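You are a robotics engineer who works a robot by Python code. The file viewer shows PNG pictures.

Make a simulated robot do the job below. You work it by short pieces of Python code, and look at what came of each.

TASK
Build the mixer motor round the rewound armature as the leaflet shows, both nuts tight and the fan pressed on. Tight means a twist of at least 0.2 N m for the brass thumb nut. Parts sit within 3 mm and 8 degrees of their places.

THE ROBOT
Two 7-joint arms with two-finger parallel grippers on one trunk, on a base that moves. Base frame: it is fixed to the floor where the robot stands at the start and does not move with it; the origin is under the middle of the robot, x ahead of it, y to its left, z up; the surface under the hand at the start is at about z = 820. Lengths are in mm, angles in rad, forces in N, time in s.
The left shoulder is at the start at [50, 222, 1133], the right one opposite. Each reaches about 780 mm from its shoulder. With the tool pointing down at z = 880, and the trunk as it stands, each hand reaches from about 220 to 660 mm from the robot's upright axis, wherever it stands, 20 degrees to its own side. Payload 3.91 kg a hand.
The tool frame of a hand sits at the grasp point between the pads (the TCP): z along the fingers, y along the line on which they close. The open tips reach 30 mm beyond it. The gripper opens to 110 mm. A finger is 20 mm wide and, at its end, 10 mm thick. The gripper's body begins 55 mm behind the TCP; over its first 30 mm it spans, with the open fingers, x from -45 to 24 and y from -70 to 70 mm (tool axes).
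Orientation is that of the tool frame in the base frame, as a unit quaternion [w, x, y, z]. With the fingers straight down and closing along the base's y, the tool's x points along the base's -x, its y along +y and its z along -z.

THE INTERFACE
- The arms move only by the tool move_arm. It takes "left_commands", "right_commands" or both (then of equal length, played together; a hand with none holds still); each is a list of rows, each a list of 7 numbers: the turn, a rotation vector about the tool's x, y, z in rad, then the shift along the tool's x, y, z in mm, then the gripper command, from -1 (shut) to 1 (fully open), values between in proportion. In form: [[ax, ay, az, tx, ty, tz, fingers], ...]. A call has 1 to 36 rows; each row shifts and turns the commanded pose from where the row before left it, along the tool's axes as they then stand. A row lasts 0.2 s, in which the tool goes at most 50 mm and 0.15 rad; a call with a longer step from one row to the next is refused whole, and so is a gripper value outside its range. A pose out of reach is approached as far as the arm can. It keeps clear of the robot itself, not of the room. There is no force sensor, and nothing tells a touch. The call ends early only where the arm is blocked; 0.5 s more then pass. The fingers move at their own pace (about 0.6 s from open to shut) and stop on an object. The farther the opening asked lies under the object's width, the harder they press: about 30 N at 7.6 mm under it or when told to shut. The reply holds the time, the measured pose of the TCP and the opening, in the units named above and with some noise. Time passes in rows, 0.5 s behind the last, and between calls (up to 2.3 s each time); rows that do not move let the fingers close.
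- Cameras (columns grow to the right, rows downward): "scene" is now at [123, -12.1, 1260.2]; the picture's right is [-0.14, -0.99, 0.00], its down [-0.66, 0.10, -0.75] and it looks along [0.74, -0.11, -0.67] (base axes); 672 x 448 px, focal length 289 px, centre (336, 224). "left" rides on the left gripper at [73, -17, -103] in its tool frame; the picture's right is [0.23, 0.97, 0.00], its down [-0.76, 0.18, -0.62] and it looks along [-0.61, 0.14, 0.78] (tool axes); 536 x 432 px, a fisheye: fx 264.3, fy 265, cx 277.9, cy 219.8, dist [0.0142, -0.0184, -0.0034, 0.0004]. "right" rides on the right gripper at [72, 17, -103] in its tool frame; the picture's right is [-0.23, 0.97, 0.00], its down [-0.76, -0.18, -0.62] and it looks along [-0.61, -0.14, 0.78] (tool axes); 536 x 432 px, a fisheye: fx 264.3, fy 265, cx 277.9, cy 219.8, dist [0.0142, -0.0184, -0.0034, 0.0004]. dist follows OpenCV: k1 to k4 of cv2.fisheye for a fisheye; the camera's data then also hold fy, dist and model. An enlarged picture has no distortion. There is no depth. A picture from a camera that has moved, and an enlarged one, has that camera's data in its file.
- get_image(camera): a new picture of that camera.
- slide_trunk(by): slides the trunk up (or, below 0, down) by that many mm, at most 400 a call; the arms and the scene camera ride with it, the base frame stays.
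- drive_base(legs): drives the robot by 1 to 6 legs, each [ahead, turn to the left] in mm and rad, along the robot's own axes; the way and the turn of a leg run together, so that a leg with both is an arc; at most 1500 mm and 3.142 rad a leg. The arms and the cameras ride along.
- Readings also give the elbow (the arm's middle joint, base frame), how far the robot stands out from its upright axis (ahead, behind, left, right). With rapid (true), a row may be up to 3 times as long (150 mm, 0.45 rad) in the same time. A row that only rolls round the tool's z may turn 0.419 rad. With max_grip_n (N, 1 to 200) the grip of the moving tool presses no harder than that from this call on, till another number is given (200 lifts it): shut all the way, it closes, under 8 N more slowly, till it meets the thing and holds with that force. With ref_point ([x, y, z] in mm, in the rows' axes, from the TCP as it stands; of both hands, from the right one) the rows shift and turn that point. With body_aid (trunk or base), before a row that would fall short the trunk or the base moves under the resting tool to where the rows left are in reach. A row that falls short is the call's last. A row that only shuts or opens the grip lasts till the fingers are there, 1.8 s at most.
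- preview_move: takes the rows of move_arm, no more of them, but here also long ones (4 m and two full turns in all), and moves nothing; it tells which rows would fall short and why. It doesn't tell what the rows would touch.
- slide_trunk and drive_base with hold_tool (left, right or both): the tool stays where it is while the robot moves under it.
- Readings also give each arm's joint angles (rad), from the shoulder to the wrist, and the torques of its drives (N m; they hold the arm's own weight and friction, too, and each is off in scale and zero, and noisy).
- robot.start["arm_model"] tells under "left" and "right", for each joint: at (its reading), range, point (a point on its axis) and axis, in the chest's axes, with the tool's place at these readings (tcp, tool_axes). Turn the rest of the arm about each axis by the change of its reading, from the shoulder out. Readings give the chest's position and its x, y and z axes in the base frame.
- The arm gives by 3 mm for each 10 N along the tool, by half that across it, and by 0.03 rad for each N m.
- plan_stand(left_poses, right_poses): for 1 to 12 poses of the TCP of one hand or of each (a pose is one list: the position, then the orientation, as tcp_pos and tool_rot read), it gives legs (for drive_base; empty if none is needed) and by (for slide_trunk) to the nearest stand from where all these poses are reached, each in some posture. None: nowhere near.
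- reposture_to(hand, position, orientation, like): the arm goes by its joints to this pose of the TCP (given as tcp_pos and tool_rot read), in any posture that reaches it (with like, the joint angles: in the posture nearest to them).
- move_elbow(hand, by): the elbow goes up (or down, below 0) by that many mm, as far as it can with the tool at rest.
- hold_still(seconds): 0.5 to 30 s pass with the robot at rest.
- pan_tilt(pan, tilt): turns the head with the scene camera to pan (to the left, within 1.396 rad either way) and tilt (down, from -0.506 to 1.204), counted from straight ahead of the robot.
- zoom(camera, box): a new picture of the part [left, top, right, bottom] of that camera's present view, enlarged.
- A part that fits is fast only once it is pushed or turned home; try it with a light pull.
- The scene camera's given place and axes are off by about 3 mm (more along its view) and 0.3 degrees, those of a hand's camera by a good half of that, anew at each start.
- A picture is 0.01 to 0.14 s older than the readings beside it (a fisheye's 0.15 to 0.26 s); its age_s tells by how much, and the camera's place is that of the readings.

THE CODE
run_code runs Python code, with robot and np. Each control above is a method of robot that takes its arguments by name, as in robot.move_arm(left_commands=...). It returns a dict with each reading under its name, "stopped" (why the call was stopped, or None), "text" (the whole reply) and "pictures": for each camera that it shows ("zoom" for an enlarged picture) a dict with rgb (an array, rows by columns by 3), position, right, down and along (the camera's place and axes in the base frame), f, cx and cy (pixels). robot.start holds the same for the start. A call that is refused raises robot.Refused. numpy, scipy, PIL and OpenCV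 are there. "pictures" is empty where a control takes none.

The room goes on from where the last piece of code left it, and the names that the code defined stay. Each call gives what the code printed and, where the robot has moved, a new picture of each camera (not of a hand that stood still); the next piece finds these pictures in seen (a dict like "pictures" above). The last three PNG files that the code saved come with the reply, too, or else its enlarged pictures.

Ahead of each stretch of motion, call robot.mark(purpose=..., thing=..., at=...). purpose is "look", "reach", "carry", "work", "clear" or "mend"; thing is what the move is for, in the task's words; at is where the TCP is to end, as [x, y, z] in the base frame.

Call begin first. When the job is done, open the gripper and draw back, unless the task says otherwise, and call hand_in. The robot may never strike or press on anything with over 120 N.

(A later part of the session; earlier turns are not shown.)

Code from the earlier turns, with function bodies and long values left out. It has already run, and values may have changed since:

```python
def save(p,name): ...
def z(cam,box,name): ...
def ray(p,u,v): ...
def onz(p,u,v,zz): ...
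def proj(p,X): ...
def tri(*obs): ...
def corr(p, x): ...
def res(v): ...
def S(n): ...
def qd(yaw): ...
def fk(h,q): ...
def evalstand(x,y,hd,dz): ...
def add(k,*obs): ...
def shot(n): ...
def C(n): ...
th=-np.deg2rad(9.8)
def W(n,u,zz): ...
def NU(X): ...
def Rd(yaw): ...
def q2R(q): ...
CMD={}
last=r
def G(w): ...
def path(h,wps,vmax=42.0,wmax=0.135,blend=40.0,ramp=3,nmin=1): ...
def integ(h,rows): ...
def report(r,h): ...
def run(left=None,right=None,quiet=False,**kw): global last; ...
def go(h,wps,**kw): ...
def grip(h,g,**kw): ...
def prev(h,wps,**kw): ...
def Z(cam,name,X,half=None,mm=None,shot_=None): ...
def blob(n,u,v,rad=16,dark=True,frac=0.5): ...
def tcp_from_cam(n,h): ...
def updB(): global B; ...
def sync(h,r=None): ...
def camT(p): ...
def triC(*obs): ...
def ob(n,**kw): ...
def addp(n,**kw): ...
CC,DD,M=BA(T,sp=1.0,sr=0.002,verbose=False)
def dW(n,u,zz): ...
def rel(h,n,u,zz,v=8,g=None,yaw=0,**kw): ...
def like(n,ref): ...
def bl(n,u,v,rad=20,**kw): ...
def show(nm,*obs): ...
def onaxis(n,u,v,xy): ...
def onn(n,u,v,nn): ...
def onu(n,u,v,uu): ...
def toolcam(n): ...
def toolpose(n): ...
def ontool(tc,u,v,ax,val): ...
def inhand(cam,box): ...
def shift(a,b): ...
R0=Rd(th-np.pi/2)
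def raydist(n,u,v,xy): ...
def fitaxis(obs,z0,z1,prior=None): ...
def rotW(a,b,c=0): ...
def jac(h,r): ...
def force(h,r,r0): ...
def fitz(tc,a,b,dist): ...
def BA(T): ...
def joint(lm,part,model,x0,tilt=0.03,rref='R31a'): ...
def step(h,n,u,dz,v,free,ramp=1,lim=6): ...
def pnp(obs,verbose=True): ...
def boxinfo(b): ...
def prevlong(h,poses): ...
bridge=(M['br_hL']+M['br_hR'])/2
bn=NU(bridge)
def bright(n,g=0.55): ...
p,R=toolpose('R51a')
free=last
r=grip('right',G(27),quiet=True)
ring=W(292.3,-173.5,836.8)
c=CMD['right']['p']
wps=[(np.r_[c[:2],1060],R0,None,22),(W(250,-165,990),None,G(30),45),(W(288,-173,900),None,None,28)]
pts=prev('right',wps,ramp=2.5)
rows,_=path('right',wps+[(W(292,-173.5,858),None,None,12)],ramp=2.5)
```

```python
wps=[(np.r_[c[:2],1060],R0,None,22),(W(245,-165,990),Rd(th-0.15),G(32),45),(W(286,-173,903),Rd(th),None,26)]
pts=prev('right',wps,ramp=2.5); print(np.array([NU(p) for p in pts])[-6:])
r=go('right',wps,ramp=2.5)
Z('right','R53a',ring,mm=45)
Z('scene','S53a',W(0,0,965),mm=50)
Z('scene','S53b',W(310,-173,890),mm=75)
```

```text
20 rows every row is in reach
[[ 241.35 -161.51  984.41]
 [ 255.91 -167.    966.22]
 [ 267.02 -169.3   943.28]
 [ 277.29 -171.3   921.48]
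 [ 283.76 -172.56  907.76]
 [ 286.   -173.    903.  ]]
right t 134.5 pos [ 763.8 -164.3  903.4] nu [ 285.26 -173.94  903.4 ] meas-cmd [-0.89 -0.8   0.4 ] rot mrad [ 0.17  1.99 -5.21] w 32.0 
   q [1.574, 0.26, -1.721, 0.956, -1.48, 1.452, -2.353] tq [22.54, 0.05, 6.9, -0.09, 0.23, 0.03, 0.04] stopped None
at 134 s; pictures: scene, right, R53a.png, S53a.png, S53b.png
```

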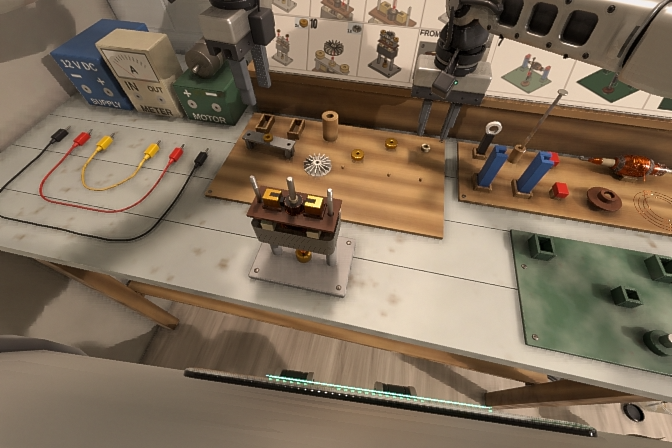

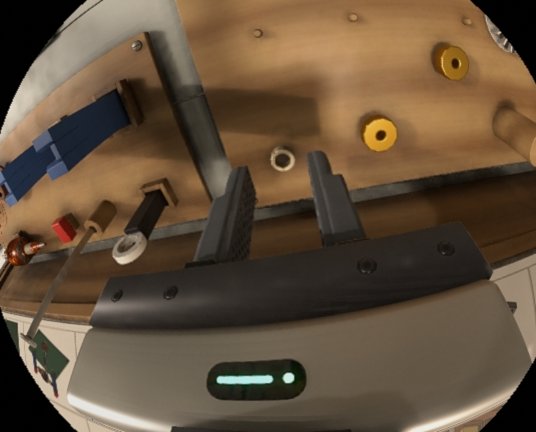

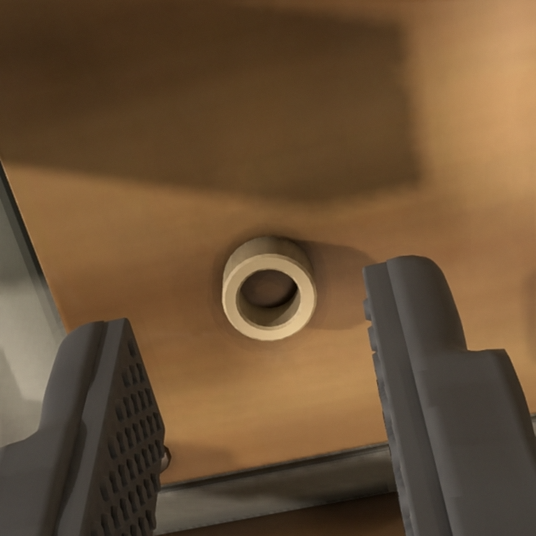

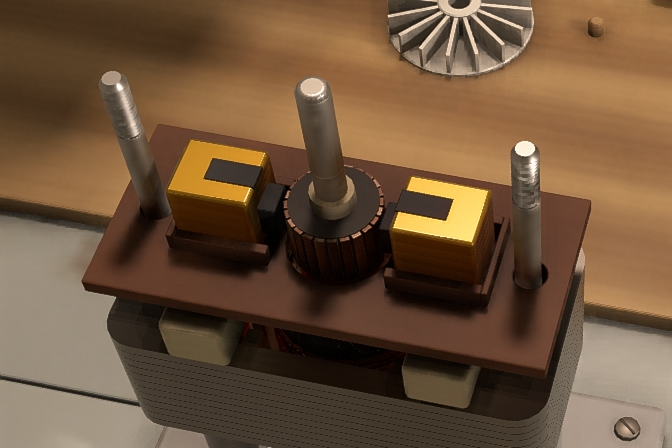

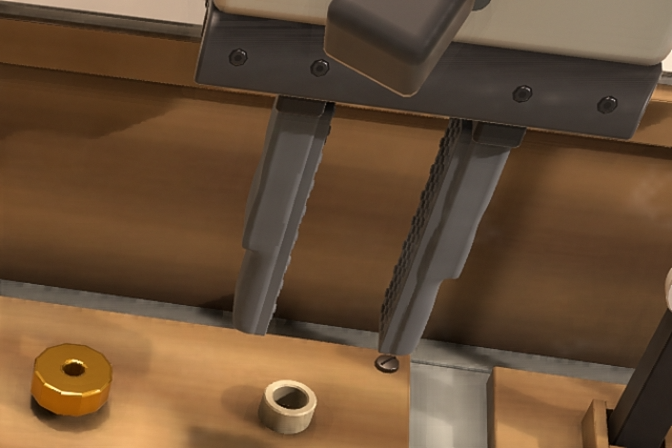

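```python
pnp(ob('S53a',studL=(110.5,77.5),studR=(524.5,148.5),scr_fr=(626.5,428.5),fan=(459,1))+ob('S53b',trayscr2=(386.5,364),nut2=(73.5,368.5)))
print('shaft',NU(onz(C('S53a'),312.5,87.5,1009.6)))
X=show('ring',('R53a',269.5,297),('S53b',290,397))
p,R=toolpose('R53a'); print('tcp',NU(p),R.inv().apply(X-p))
print('dia',np.linalg.norm(onz(C('R53a'),222,298,X[2])-onz(C('R53a'),317,296,X[2])),np.linalg.norm(onz(C('R53a'),238,298,X[2])-onz(C('R53a'),301,296,X[2])))
print('ring front top/bottom',onn('S53b',288,415,NU(X)[0]-7.5),onn('S53b',285,433,NU(X)[0]-7.5))
tc=toolcam('S53b'.replace('S53b','R53a'))
print('finger tips',show('tipL',('S53b',266,334),('R53a',364,268)),show('tipR',('S53b',379,355),('R53a',126,318)))
```

```text
S53 [ 0.16  0.05 -0.22  0.06  0.08  0.06] res [1.3 0.6 0.1 0.6 0.9 0.5]
shaft [  -0.06   -0.64 1009.6 ]
ring nuz [ 294.29 -173.53  836.2 ] [0.31, 0.31]
tcp [ 284.83 -173.7   904.61] [-9.44  0.16 68.41]
dia 16.987295344420787 11.267335280943934
ring front top/bottom [ 286.79 -173.84  835.13] [ 286.79 -174.77  827.73]
tipL nuz [ 275.2  -157.16  873.98] [0.78, 0.78]
tipR nuz [ 276.5  -191.61  870.96] [0.59, 0.59]
finger tips [ 756.74 -146.06  873.98] [ 752.16 -180.22  870.96]
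at 134 s; pictures: none, as the robot has not moved
```

```python
free=last
c=CMD['right']['p']
r=go('right',[(c+dW(5.5,0,-25),None,G(28),11),(c+dW(5.5,0,-43.3),None,None,7)],ramp=2); print(force('right',r,free))
Z('right','R54a',ring,mm=35)
Z('scene','S54b',W(300,-173,850),mm=45)
```

```text
right t 136.3 pos [ 768.7 -164.4  861.4] nu [ 290.11 -173.2   861.4 ] meas-cmd [-1.41  0.04  1.7 ] rot mrad [ 0.34  3.99 -5.21] w 28.4 
   q [1.497, 0.223, -1.738, 0.876, -1.504, 1.388, -2.391] tq [23.11, 0.74, 6.27, 0.21, 0.15, -0.07, 0.12] stopped None
[ 3.01  1.72 -0.72  0.08]
at 136 s; pictures: scene, right, R54a.png, S54b.png
```

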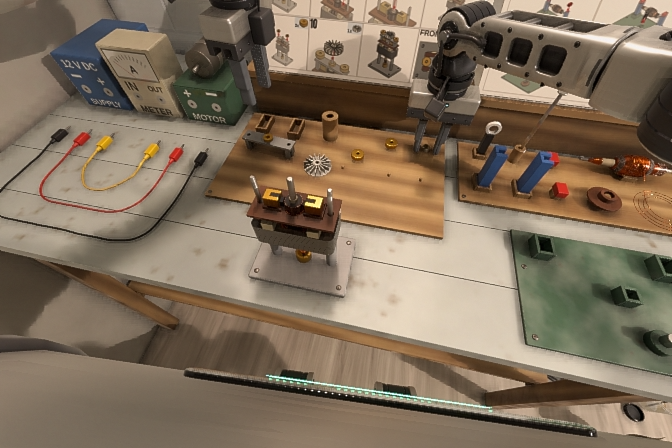

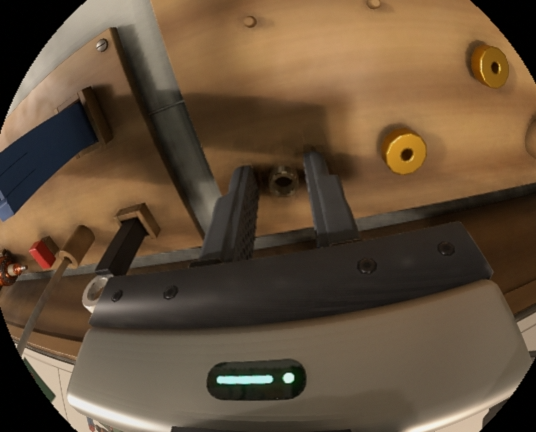

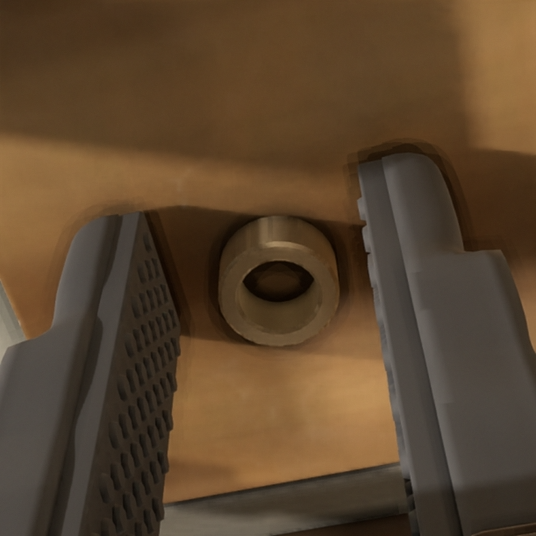

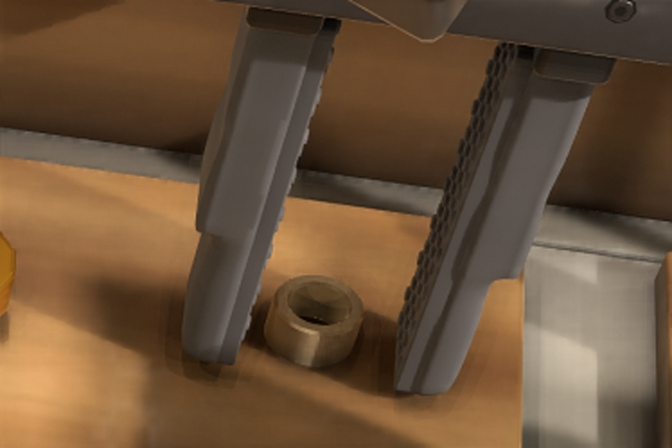

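```python
show('tipL',('S54b',236,363),('R54a',358,163))
r=grip('right',-1)
if 12<r['right_width']<18:
    robot.mark(purpose='carry',thing='spacer ring',at=[float(x) for x in W(0,4,1006)])
    c=CMD['right']['p']
    wps=[(c+dW(0,0,22),None,None,12),(W(255,-160,950),Rd(th-0.2),None,35),(W(40,-18,1062),R0,None,45),(W(0.5,5,1054),None,None,22)]
    pts=prev('right',wps,ramp=2.5); print(np.array([NU(p) for p in pts]))
    r=go('right',wps,ramp=2.5)
    Z('right','R55a',W(0,5,1005),mm=50); bright('R55a',0.75)
    z('left',[10,235,85,320],'L55a')['shot']='L55'
    Z('scene','S55a',W(0,0,1010),mm=40)
```

```text
tipL nuz [ 281.13 -159.42  830.5 ] [0.94, 0.94]
right t 137.3 pos [ 768.7 -164.5  861.4] nu [ 290.12 -173.3   861.4 ] meas-cmd [-1.41 -0.06  1.7 ] rot mrad [ 0.34  3.99 -5.21] w 16.2 
   q [1.497, 0.225, -1.738, 0.876, -1.504, 1.388, -2.391] tq [23.03, 0.41, 6.32, 0.1, 0.13, -0.05, 0.09] stopped None
19 rows every row is in reach
[[ 291.5  -173.    862.15]
 [ 291.4  -172.96  869.32]
 [ 287.14 -171.45  885.35]
 [ 276.63 -167.7   909.15]
 [ 260.21 -160.81  935.62]
 [ 241.4  -150.6   955.23]
 [ 220.82 -137.43  967.8 ]
 [ 199.83 -123.56  978.74]
 [ 178.83 -109.69  989.68]
 [ 157.83  -95.83 1000.62]
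 [ 136.84  -81.96 1011.55]
 [ 115.84  -68.09 1022.49]
 [  94.85  -54.22 1033.43]
 [  73.85  -40.36 1044.37]
 [  53.07  -26.76 1053.99]
 [  33.18  -14.29 1058.22]
 [  15.33   -3.63 1057.  ]
 [   4.32    2.78 1054.77]
 [   0.5     5.   1054.  ]]
right t 141.5 pos [ 512.8   61.5 1056. ] nu [  -0.51    5.84 1056.  ] meas-cmd [-0.85  1.    2.  ] rot mrad [ 4.35  1.05 -0.29] w 16.1 
   q [2.032, -0.024, -1.602, 1.662, -1.114, 1.487, 0.187] tq [15.76, 2.63, 7.7, -1.29, 0.13, -0.13, 0.06] stopped None
at 142 s; pictures: scene, right, R55a.png, L55a.png, S55a.png
```

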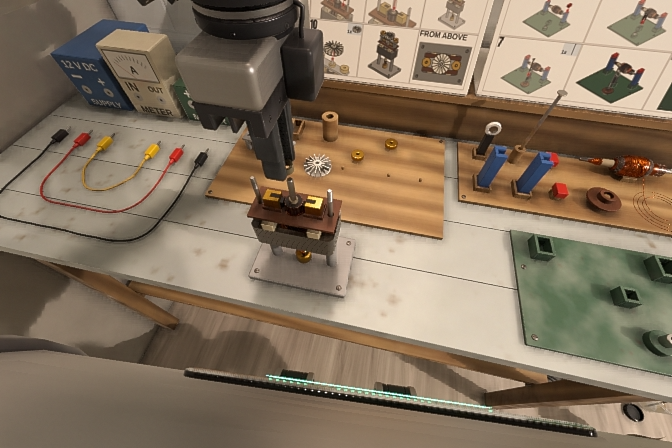

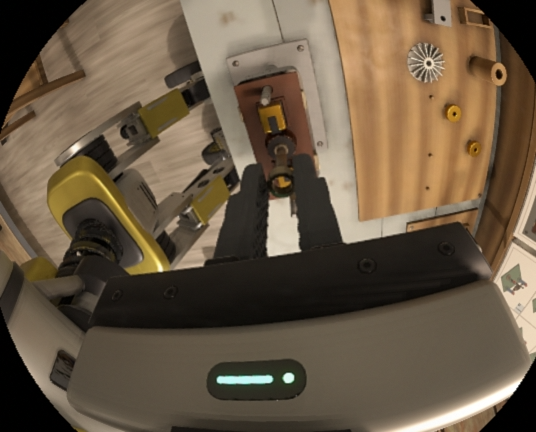

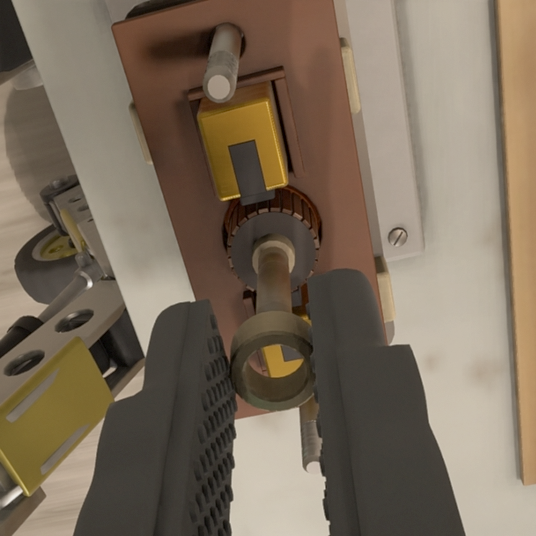

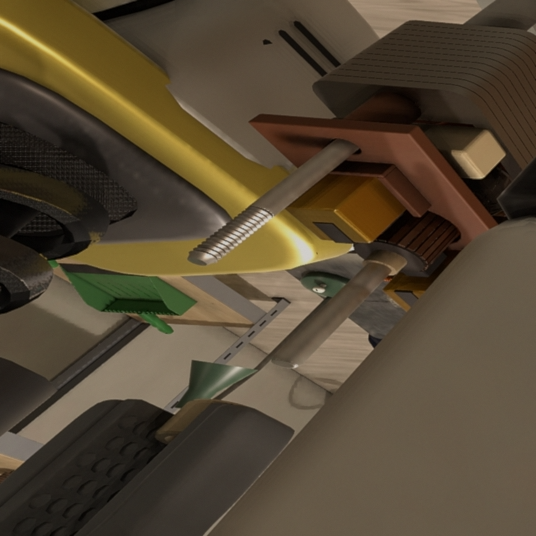

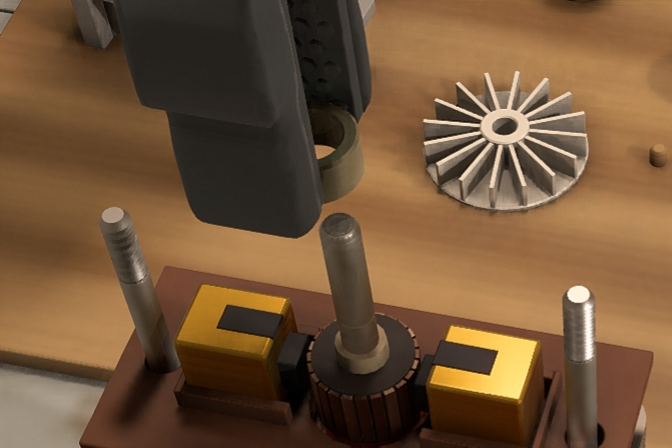

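```python
pnp(ob('S55a',studL=(113,214),studR=(578.5,294),fan=(505,127),shaft=(338,223)))
pnp(ob('R55a',studL=(219,86),scr_fr=(398,237),studR=(313,468)))
p,R=toolpose('R55a'); print('tcp',NU(p))
for zz in (1031,1033,1035):
    X=onz(C('R55a'),274,372,zz); print(zz,NU(X),raydist('S55a',357,137,X),proj(C('S55a'),X),np.linalg.norm(onz(C('R55a'),232,375,zz)-onz(C('R55a'),316,369,zz)))
print('shaft',NU(onz(C('S55a'),338,223,1009.6)),'com',NU(onz(C('R55a'),273,254,973.3)))
```

```text
S55 [-0.02 -0.02 -0.08  0.04  0.23  0.04] res [0.6 0.5 2.  2.6]
R55 [-2.51 -0.65 -1.16 -0.29 -0.14 -0.68] res [0.7 0.6 0.9]
tcp [   0.2     6.32 1057.53]
1031 [   0.03    1.38 1031.  ] 7.402105064263765 [311.54 134.7 ] 15.233419588437515
1033 [   0.28    2.54 1033.  ] 8.368497311040493 [303.58 123.81] 14.995680754392753
1035 [   0.53    3.71 1035.  ] 9.334889557817213 [295.55 112.81] 14.757941920347882
shaft [   0.29   -0.26 1009.6 ] com [ -0.24  -0.67 973.3 ]
at 142 s; pictures: none, as the robot has not moved
```

```python
free=last
c=CMD['right']['p']
r=go('right',[(c+dW(-0.1,-2.5,-9),None,None,5),(c+dW(-0.1,-2.5,-20),None,None,5)],ramp=1.5); F=force('right',r,free); print(F)
Z('right','R56a',W(0,0,1000),mm=35); bright('R56a',0.75)
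Z('scene','S56a',W(0,0,1000),mm=30)
```

```text
right t 143.0 pos [ 511.2   58.9 1034.1] nu [  -1.64    3.01 1034.1 ] meas-cmd [-1.93  0.85  0.1 ] rot mrad [ 4.35  1.05 -0.29] w 16.1 
   q [2.0, -0.014, -1.635, 1.705, -1.15, 1.445, 0.206] tq [15.39, 2.01, 7.58, -1.1, 0.06, -0.1, 0.12] stopped None
[ 0.62 -1.11  1.23  0.06]
at 143 s; pictures: scene, right, R56a.png, S56a.png
```

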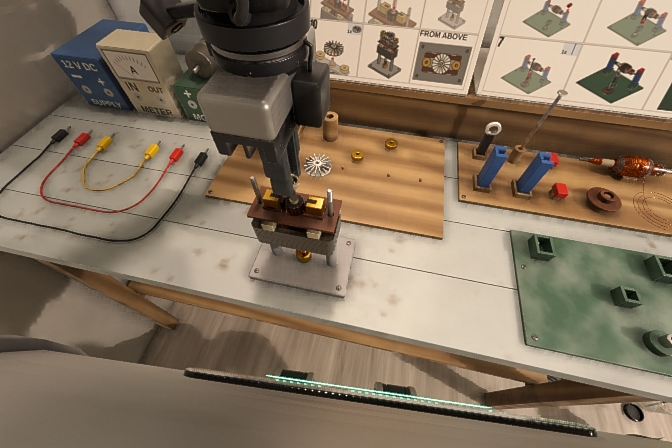

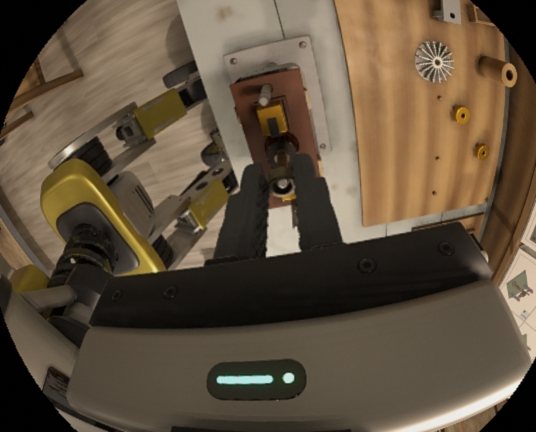

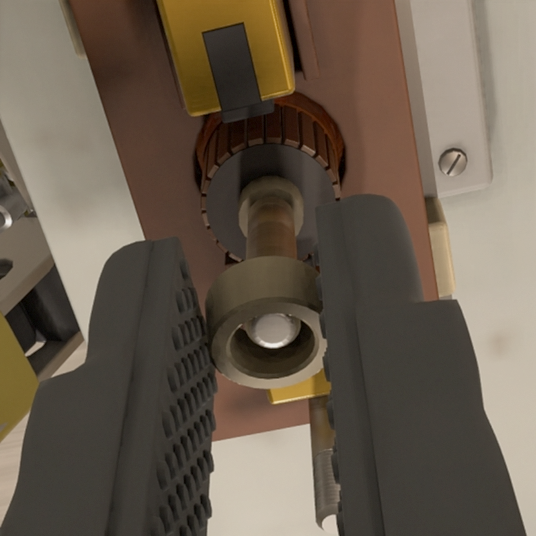

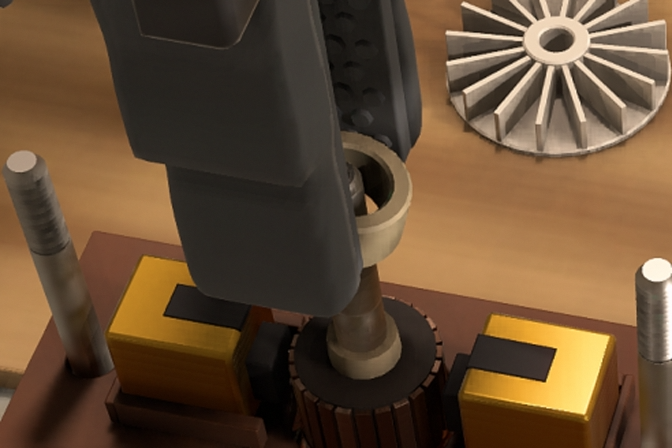

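```python
free=last
c=CMD['right']['p']
r=go('right',[(c+dW(0.4,1.4,-8),None,None,6),(c+dW(0.4,1.4,-22.5),None,None,7)],ramp=1.5); F=force('right',r,free); print(F)
Z('right','R57a',W(0,0,985),mm=30); bright('R57a',0.65)
Z('scene','S57a',W(0,0,982),mm=25); bright('S57a',0.65)
```

```text
right t 144.3 pos [ 513.9   58.9 1013. ] nu [   1.02    3.47 1013.  ] meas-cmd [ 0.14 -0.46  1.5 ] rot mrad [ 2.82 -0.24 -0.29] w 16.1 
   q [1.967, -0.021, -1.674, 1.723, -1.192, 1.405, 0.218] tq [15.28, 2.39, 7.61, -1.0, 0.08, -0.14, 0.1] stopped None
[-0.08  1.27  0.09 -0.02]
at 144 s; pictures: scene, right, R57a.png, S57a.png
```

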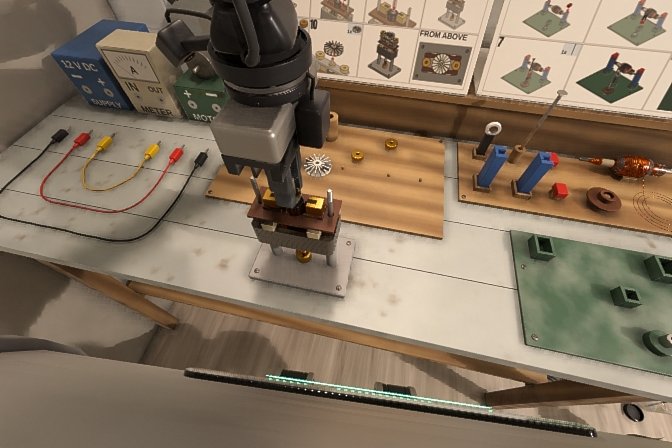

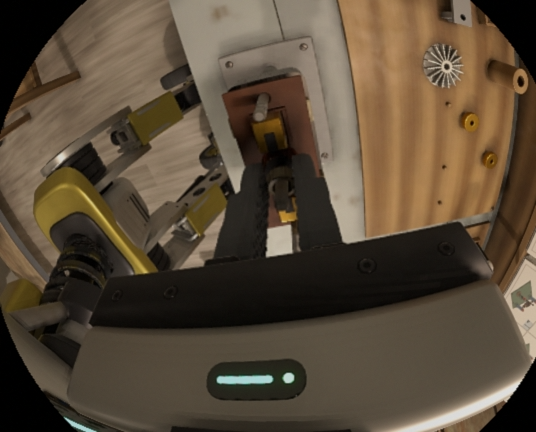

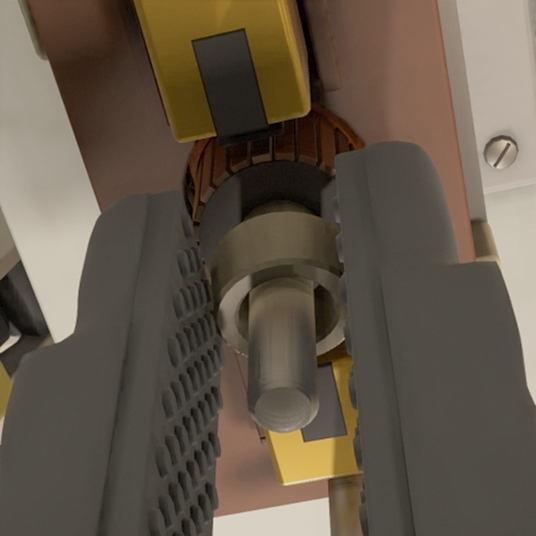

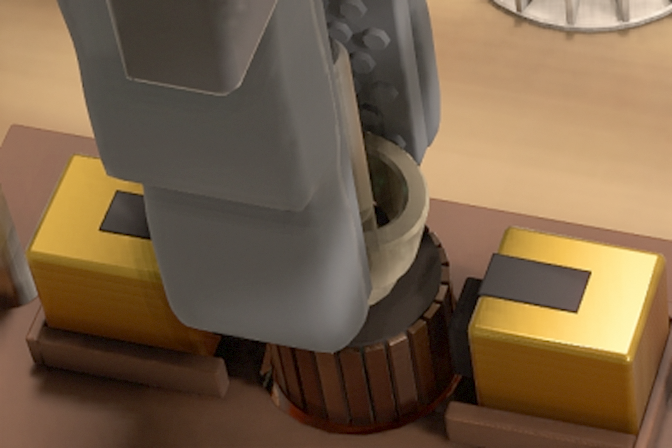

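```python
free=last
c=CMD['right']['p']
r=go('right',[(c+dW(0,1.5,-2),None,None,2),(c+dW(0,1.5,-7),None,None,2.5)],ramp=1); F=force('right',r,free); print(F)
Z('right','R58a',W(0,0,985),mm=30); bright('R58a',0.65)
Z('scene','S58a',W(0,0,982),mm=25); bright('S58a',0.65)
z('left',[30,255,75,300],'L58a')['shot']='L58'; bright('L58a',0.65)
```

```text
right t 145.6 pos [ 513.7   61.6 1007.5] nu [   0.36    6.09 1007.5 ] meas-cmd [-0.31  0.76  3.  ] rot mrad [ 1.29 -1.53 -3.11] w 16.0 
   q [1.958, -0.033, -1.682, 1.716, -1.201, 1.398, 0.223] tq [13.73, 1.34, 6.18, -1.02, 0.08, -0.24, 0.11] stopped None
[-1.08 -3.02  5.32  0.01]
at 146 s; pictures: scene, right, R58a.png, S58a.png, L58a.png
```

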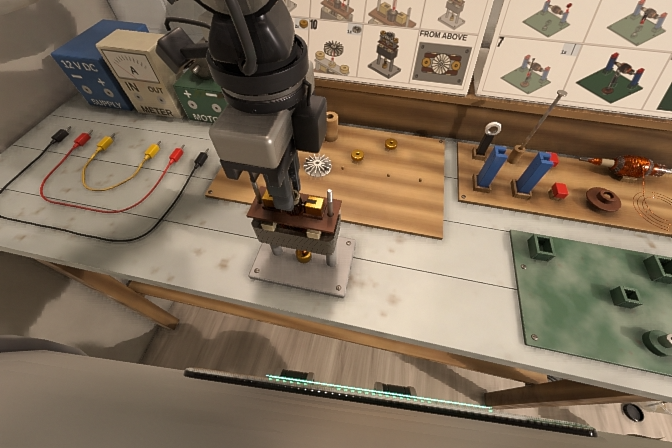

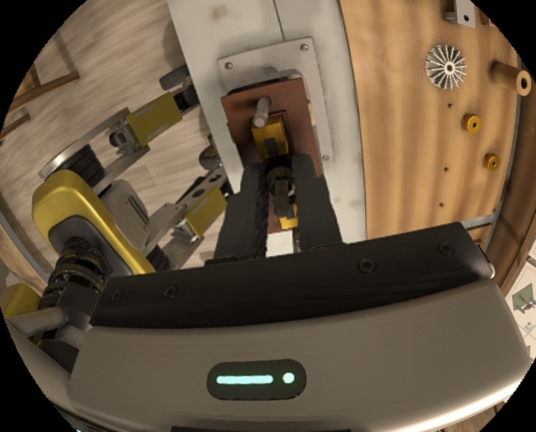

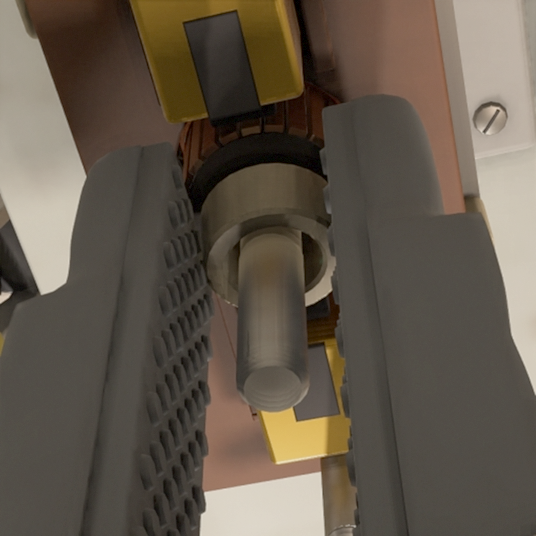

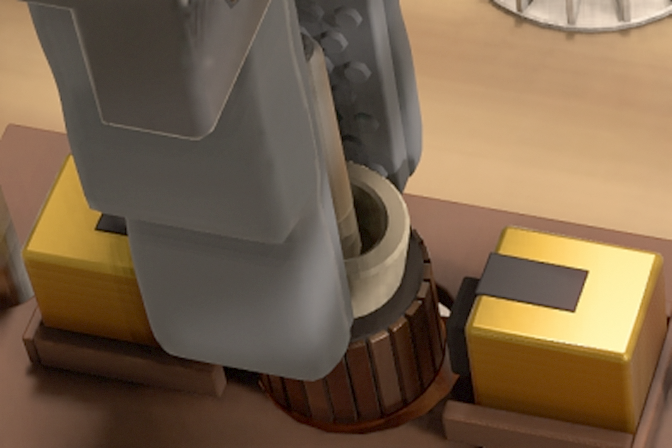

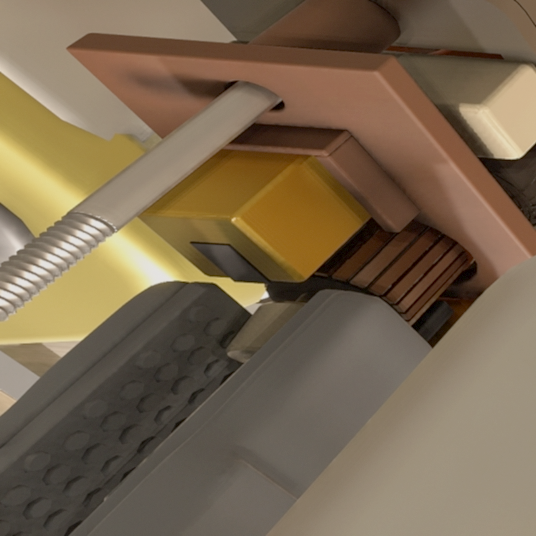

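```python
robot.mark(purpose='clear',thing='spacer ring',at=[float(x) for x in W(0,4,1055)])
r=grip('right',G(28),quiet=True)
robot.mark(purpose='reach',thing='bearing bridge',at=[float(x) for x in bridge+[0,0,21]])
c=CMD['right']['p']; n2=NU(M['nut2']); n1=NU(M['nut1'])
Rr,pr=path('right',[(np.r_[c[:2],1062],R0,None,22),(W(240,-100,1000),Rd(th-0.15),G(38),45),(W(280,n2[1],912),Rd(th),None,26)],ramp=2.5)
L,pl=path('left',[(W(bn[0],bn[1]+2.5,914),None,G(40),14)],ramp=2.5)
L=[[0]*6+[CMD['left']['g']]]*(len(Rr)-len(L))+L
print(robot.preview_move(left_commands=L,right_commands=Rr)['text'],np.array([NU(p) for p in pr])[:6])
r=run(left=L,right=Rr)
Z('left','L59a',bridge,mm=65)
Z('scene','S59a',W(0,0,975),mm=42)
Z('right','R59a',M['nut2'],mm=45)
```

```text
every row is in reach [[   0.8     5.4  1008.79]
 [   0.8     5.4  1021.11]
 [   1.26    5.2  1040.32]
 [   8.17    2.15 1053.13]
 [  23.4    -4.56 1055.74]
 [  44.98  -14.07 1050.55]]
left t 150.7 pos [755.4 153.1 910.3] nu [222.96 137.4  910.3 ] meas-cmd [ 0.6  -0.47 -3.7 ] rot mrad [-0.79  4.4  -1.68] w 40.5 
   q [1.569, 0.578, -1.695, 1.267, 1.609, -1.454, -1.096] tq [14.09, 0.04, 4.81, -0.2, -0.01, -0.06, 0.09] stopped None
right t 150.7 pos [770.3 -95.7 912.4] nu [ 279.99 -105.23  912.4 ] meas-cmd [-0.29 -1.65  0.4 ] rot mrad [ 3.99 -0.34 -5.21] w 36.9 
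   q [1.55, 0.059, -1.689, 0.785, -1.497, 1.47, -2.318] tq [23.75, 0.71, 5.91, 0.26, 0.13, -0.08, 0.14] stopped None
at 151 s; pictures: scene, right, left, L59a.png, S59a.png, R59a.png
```

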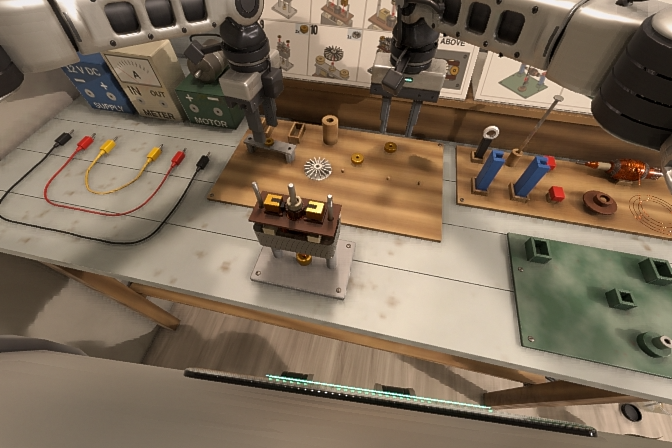

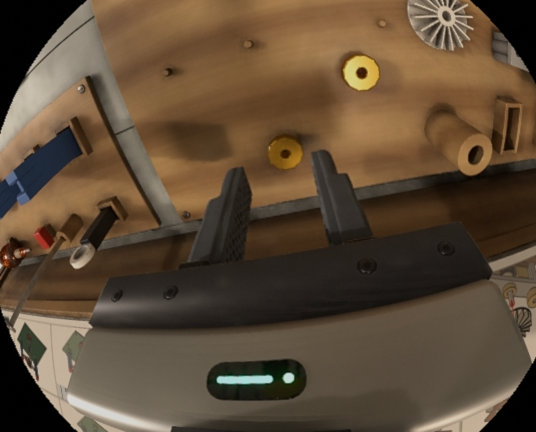

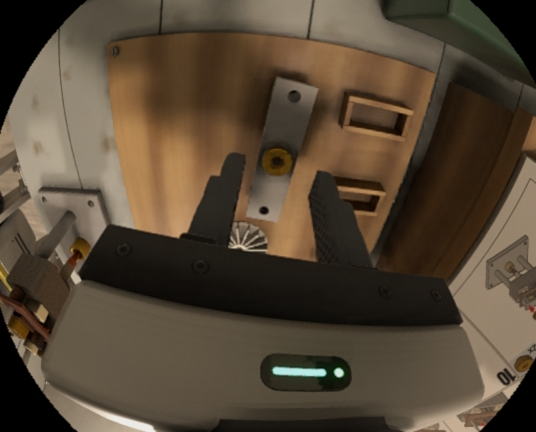

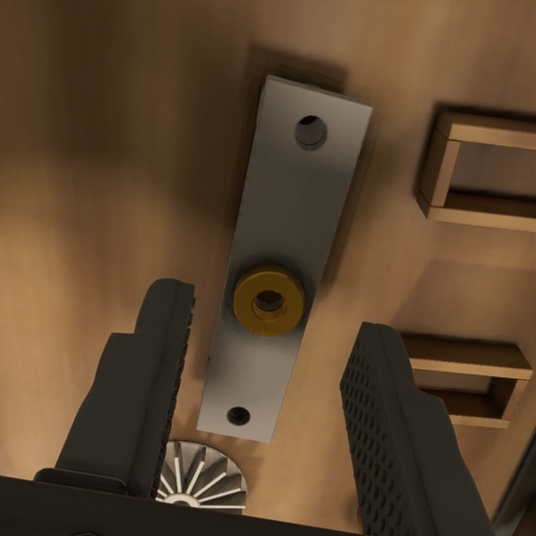

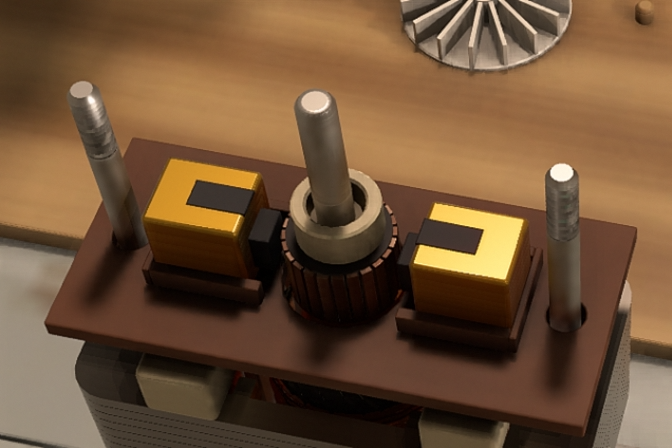

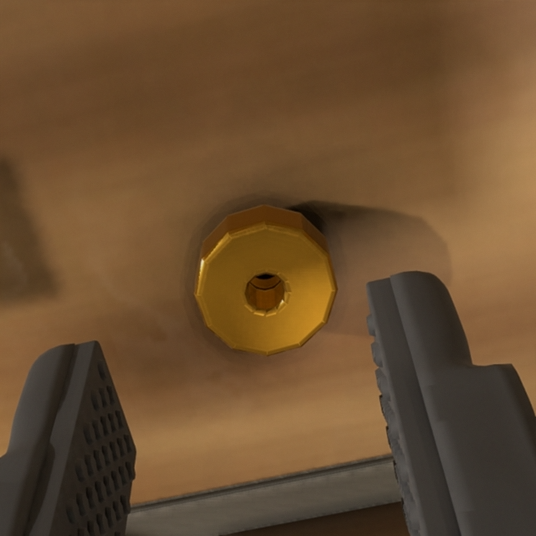

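```python
print(last['chest position'],last['chest axes'])
pnp(ob('S59a',studL=(81,89),studR=(561.5,172.5),fan=(486,-12)))
print('shaft',NU(onz(C('S59a'),315,101,1009.6)),'ring top',NU(onaxis('S59a',335,203,W(0,0,0))))
tc=toolcam('L59a'); a,b=fitz(tc,(310.5,132.5),(238.5,415.5),88.0); print(a,b,(a+b)/2,np.degrees(np.arctan2((a-b)[1],(a-b)[0])))
print([ontool(tc,*uv_,2,a[2]) for uv_ in [(266,77),(373,107),(196,429),(270,442)]],ontool(tc,269,303,2,a[2]-6),[ontool(tc,*uv_,2,a[2]-6) for uv_ in [(252,303),(287,303),(234,303),(305,303)]])
```

```text
[199.6, -6.6, 1138.0] [[0.997, -0.0768, 0.0], [0.0768, 0.997, 0.0], [0.0, 0.0, 1.0]]
S59 [ 0.26 -0.14 -0.09  0.02  0.04  0.02] res [1.6 0.7 6.2]
shaft [   0.11   -0.41 1009.6 ] ring top [  0.23  -0.48 981.28]
[43.53 -0.63 55.93] [-44.47  -0.92  55.93] [-0.47 -0.77 55.93] 0.19151095744145769
[array([ 52.49, -13.78,  55.93]), array([52.23, 12.35, 55.93]), array([-53.27, -13.77,  55.93]), array([-53.14,  11.82,  55.93])] [ 0.19 -0.92 49.93] [array([-0.89, -5.54, 49.93]), array([ 1.32,  3.97, 49.93]), array([ -2.02, -10.43,  49.93]), array([ 2.46,  8.85, 49.93])]
at 151 s; pictures: none, as the robot has not moved
```

```python
c=CMD['left']['p']; d=CMD['left']['R'].apply([-0.5,-0.6,0])
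r=go('left',[(c+d+[0,0,-35.4],None,G(37),10)],ramp=2)
r=grip('left',-1)
Z('left','L60a',bridge,mm=65)
if 22<r['left_width']<28:
    robot.mark(purpose='carry',thing='bearing bridge',at=[float(x) for x in W(0,0,1009)])
    c=CMD['left']['p']
    wps=[(c+[0,0,45],None,None,20),(W(90,55,1075),R0,None,42),(W(-1.2,3,1068),None,None,30)]
    print(np.array([NU(p) for p in path('left',wps,ramp=2.5)[1]])[-8:])
    r=go('left',wps,ramp=2.5)
    Z('left','L61a',W(0,0,1030),mm=70)
    Z('scene','S61a',W(0,0,1012),mm=52)
```

```text
left t 152.4 pos [756.4 152.6 875.1] nu [224.03 137.08 875.1 ] meas-cmd [ 2.31 -0.66 -3.5 ] rot mrad [-0.79  4.4  -1.68] w 37.1 
   q [1.503, 0.567, -1.703, 1.248, 1.573, -1.393, -1.098] tq [13.8, 0.66, 5.07, 0.39, -0.11, -0.03, 0.08] stopped None
left t 152.9 pos [754.6 152.8 876.2] nu [222.22 136.97 876.2 ] meas-cmd [ 0.51 -0.46 -2.4 ] rot mrad [-0.79  4.4  -1.68] w 25.7 
   q [1.503, 0.569, -1.703, 1.248, 1.573, -1.395, -1.098] tq [13.27, 0.05, 4.97, -0.14, -0.07, -0.04, 0.05] stopped None
[[ 139.79   86.14 1017.73]
 [ 115.35   70.88 1045.34]
 [  90.76   55.91 1064.47]
 [  65.99   41.35 1072.37]
 [  41.08   27.11 1071.25]
 [  18.06   13.98 1069.48]
 [   3.77    5.83 1068.38]
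 [  -1.2     3.   1068.  ]]
left t 156.2 pos [ 513.    57.8 1065.9] nu [   0.32    2.23 1065.9 ] meas-cmd [ 1.37 -1.02 -2.1 ] rot mrad [-1.05  4.35 -1.82] w 25.7 
   q [1.915, 0.607, -1.484, 2.152, 1.967, -1.646, -0.094] tq [9.52, -0.58, 4.45, -2.02, -0.08, -0.05, 0.01] stopped None
at 156 s; pictures: scene, left, L60a.png, L61a.png, S61a.png
```

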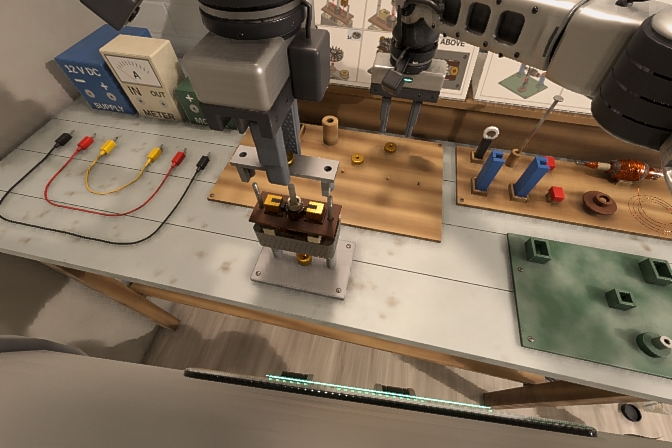

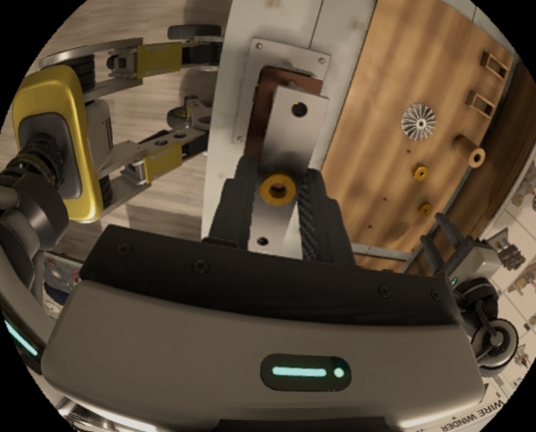

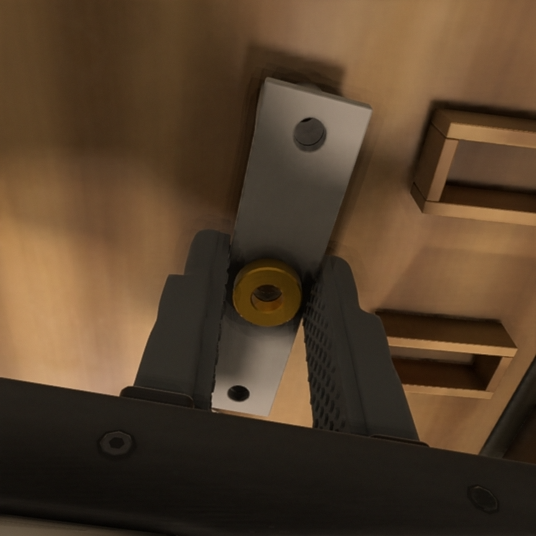

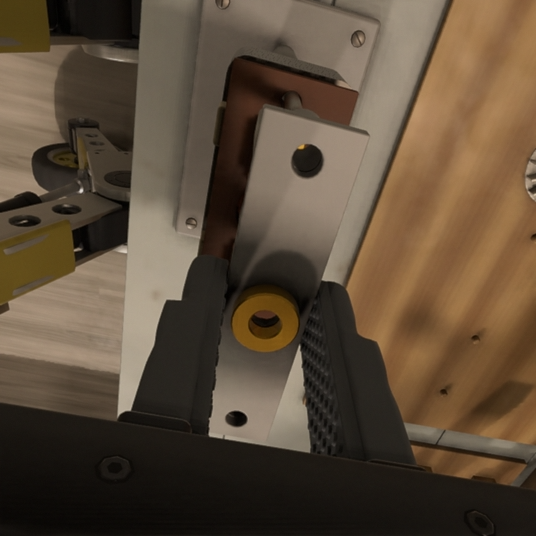

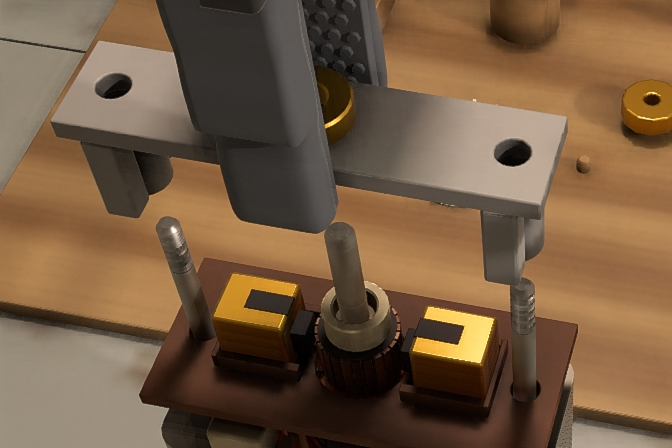

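```python
BR=dict(hL=(0,44.0,0),hR=(0,-44.0,0),nl=(-12.9,52.8,0),fl=(12.9,52.8,0),nr=(-12.9,-52.8,0),fr=(12.9,-52.8,0))
Z('left','L61b',W(60,10,880),mm=170)
lm=ob('S61a',studL=(167,222),studR=(523,285),nut1=(651.5,99))+ob('L61a',scr_nl=(223,2),scr_fl=(358.5,39),scr_nr=(191,223.5))
part=ob('L61a',hL=(307.5,160.5),hR=(236,418.5),nl=(264,107),fl=(369,135))+ob('S61a',hL=(113,85.5),hR=(513,152),nl=(51,122),nr=(542,204),fr=(568,117),fl=(100,42))
x=joint(lm,part,BR,[0,0,1047],rref=None)
p,R=toolpose('L61a'); print('tcp',NU(p),(R*R0.inv()).as_rotvec()*1000)
print('leg bottom',onn('S61a',500,283,x[0]-12.9),'sleeve',onn('S61a',530,259,x[0]-3))
```

```text
part n,u,z [  -0.81    1.14 1045.39] rot mrad [-1.83 15.03 -1.84] sd [0.34 0.19 0.37 3.82 9.99 3.26]
  worst [('S61a', 'hL', 1.8), ('L61a', 'scr_nl', 1.4), ('S61a', 'nr', 1.3), ('S61a', 'studR', 1.0), ('S61a', 'nl', 0.8)] {'L61': [2.9, -0.4, 0.1, -0.0, 1.8, 0.5], 'S61': [-0.1, -0.0, -0.0, -0.1, 0.0, 0.0]}
tcp [  -0.35    0.85 1066.72] [0.78 2.98 0.3 ]
leg bottom [ -13.71  -42.42 1018.21] sleeve [  -3.81  -46.81 1016.  ]
at 156 s; pictures: L61b.png
```

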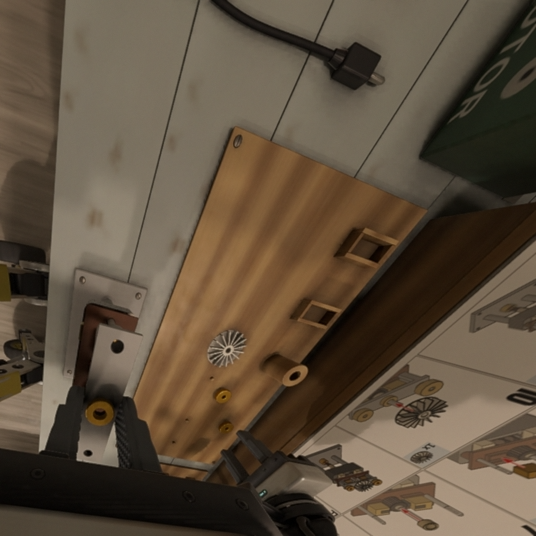

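```python
r=rel('left',0.8,-1.1,-11.5,v=5)
Z('left','L62a',W(0,12,1015),mm=72)
Z('scene','S62a',W(0,0,1008),mm=50)
```

```text
left t 157.3 pos [ 512.6   56.2 1054.1] nu [   0.2     0.59 1054.1 ] meas-cmd [ 0.36 -1.4  -2.4 ] rot mrad [-1.05  4.35 -1.82] w 25.7 
   q [1.892, 0.606, -1.501, 2.162, 1.934, -1.628, -0.089] tq [9.35, -0.54, 4.56, -1.78, -0.14, 0.07, 0.13] stopped None
at 157 s; pictures: scene, left, L62a.png, S62a.png
```

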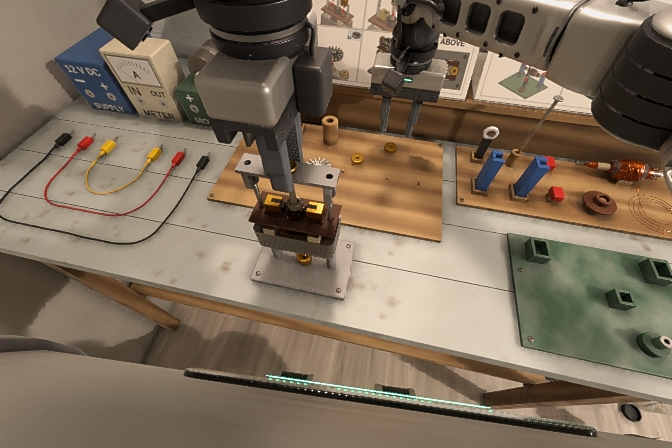

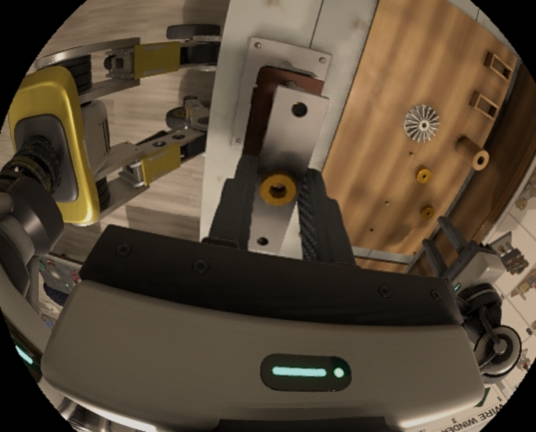

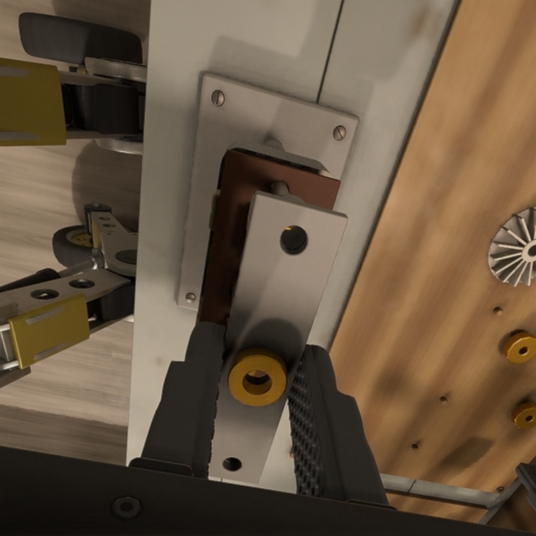

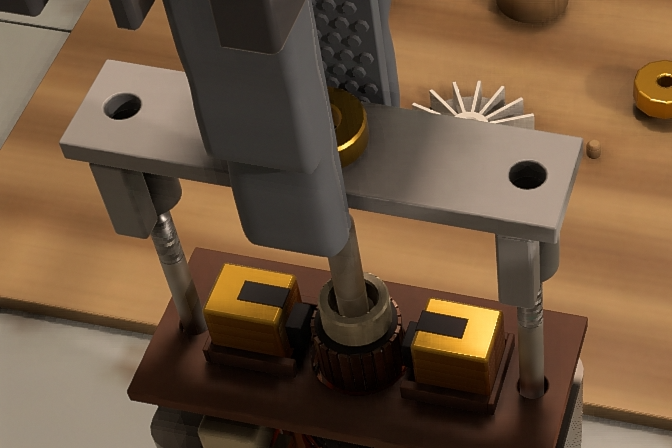

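```python
lm=ob('S62a',nut1=(665,81))+ob('L62a',scr_nl=(218.5,98),scr_fl=(339.5,133),scr_nr=(191,297.5),nut1=(524,350.5),nut2=(530,418),fan=(534,250))
part=ob('L62a',hL=(293.5,240),hR=(232,464),nl=(256,192),fl=(348,217))+ob('S62a',hL=(123,106),hR=(528,174.5),nl=(60,142),nr=(558,228),fr=(584,139),fl=(109,60))
x=joint(lm,part,BR,[0,0,1034],rref=None)
p,R=toolpose('L62a'); print('tcp',NU(p),(R*R0.inv()).as_rotvec()*1000)
print([raydist('S62a',*uv_,W(0,uu,0)) for uv_,uu in [((531,350),-44),((178,283),44)]])
```

```text
part n,u,z [   0.35   -0.36 1033.9 ] rot mrad [-1.75 23.48 -4.03] sd [ 0.32  0.21  0.36  3.75 10.3   3.08]
  worst [('S62a', 'nr', 1.3), ('L62a', 'nl', 1.2), ('S62a', 'fr', 0.9), ('S62a', 'nl', 0.9), ('S62a', 'hR', 0.8)] {'L62': [2.5, -0.1, 1.0, -0.3, 1.1, -0.8], 'S62': [0.0, -0.0, -0.0, -0.1, -0.0, -0.0]}
tcp [   0.9    -0.76 1055.32] [ 0.99  3.82 -0.79]
[np.float64(-0.010818648668390551), np.float64(-0.7747404320717095)]
at 157 s; pictures: none, as the robot has not moved
```

```python
free=last
ok=step('left',0,0.3,-9,3,free,lim=5)
if ok: ok=step('left',0,0,-15,4,free,lim=5)
Z('left','L63a',W(0,0,1005),mm=55)
Z('scene','S63a',W(0,0,995),mm=45)
```

```text
tcp [   0.51    1.15 1044.7 ] cmd z 1047.5 F [ 1.37 -0.41 -0.46  0.04]
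tcp [  -0.13    2.46 1033.9 ] cmd z 1032.5 F [-0.89  0.09  6.37  0.04]
at 160 s; pictures: scene, left, L63a.png, S63a.png
```

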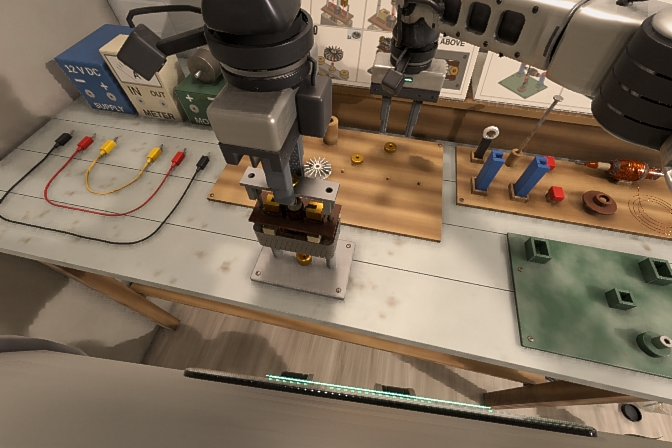

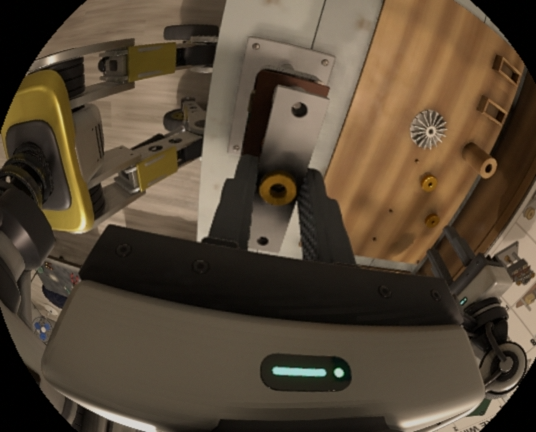

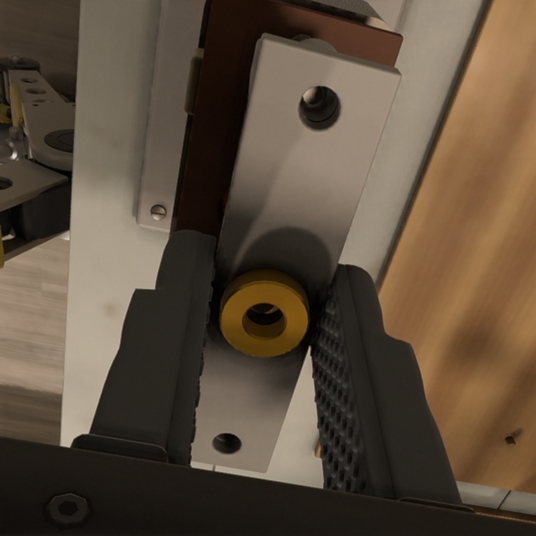

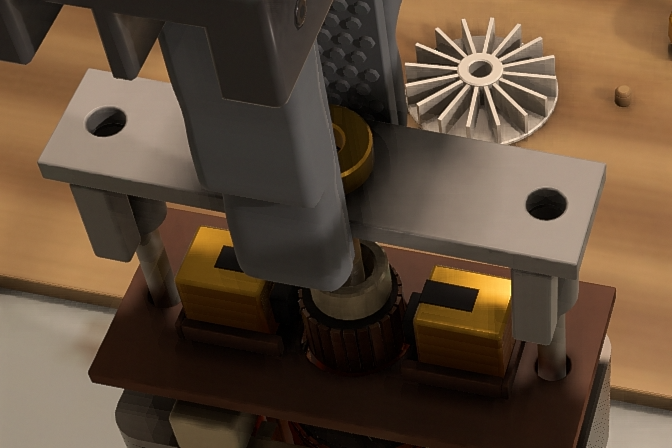

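```python
Z('left','L63b',W(30,10,900),mm=130)
Z('left','L63c',W(0,0,1015),mm=14); bright('L63c',0.5)
Z('scene','S63b',W(0,0,990),mm=20); bright('S63b',0.55)
```

```text
at 160 s; pictures: L63b.png, L63c.png, S63b.png
```

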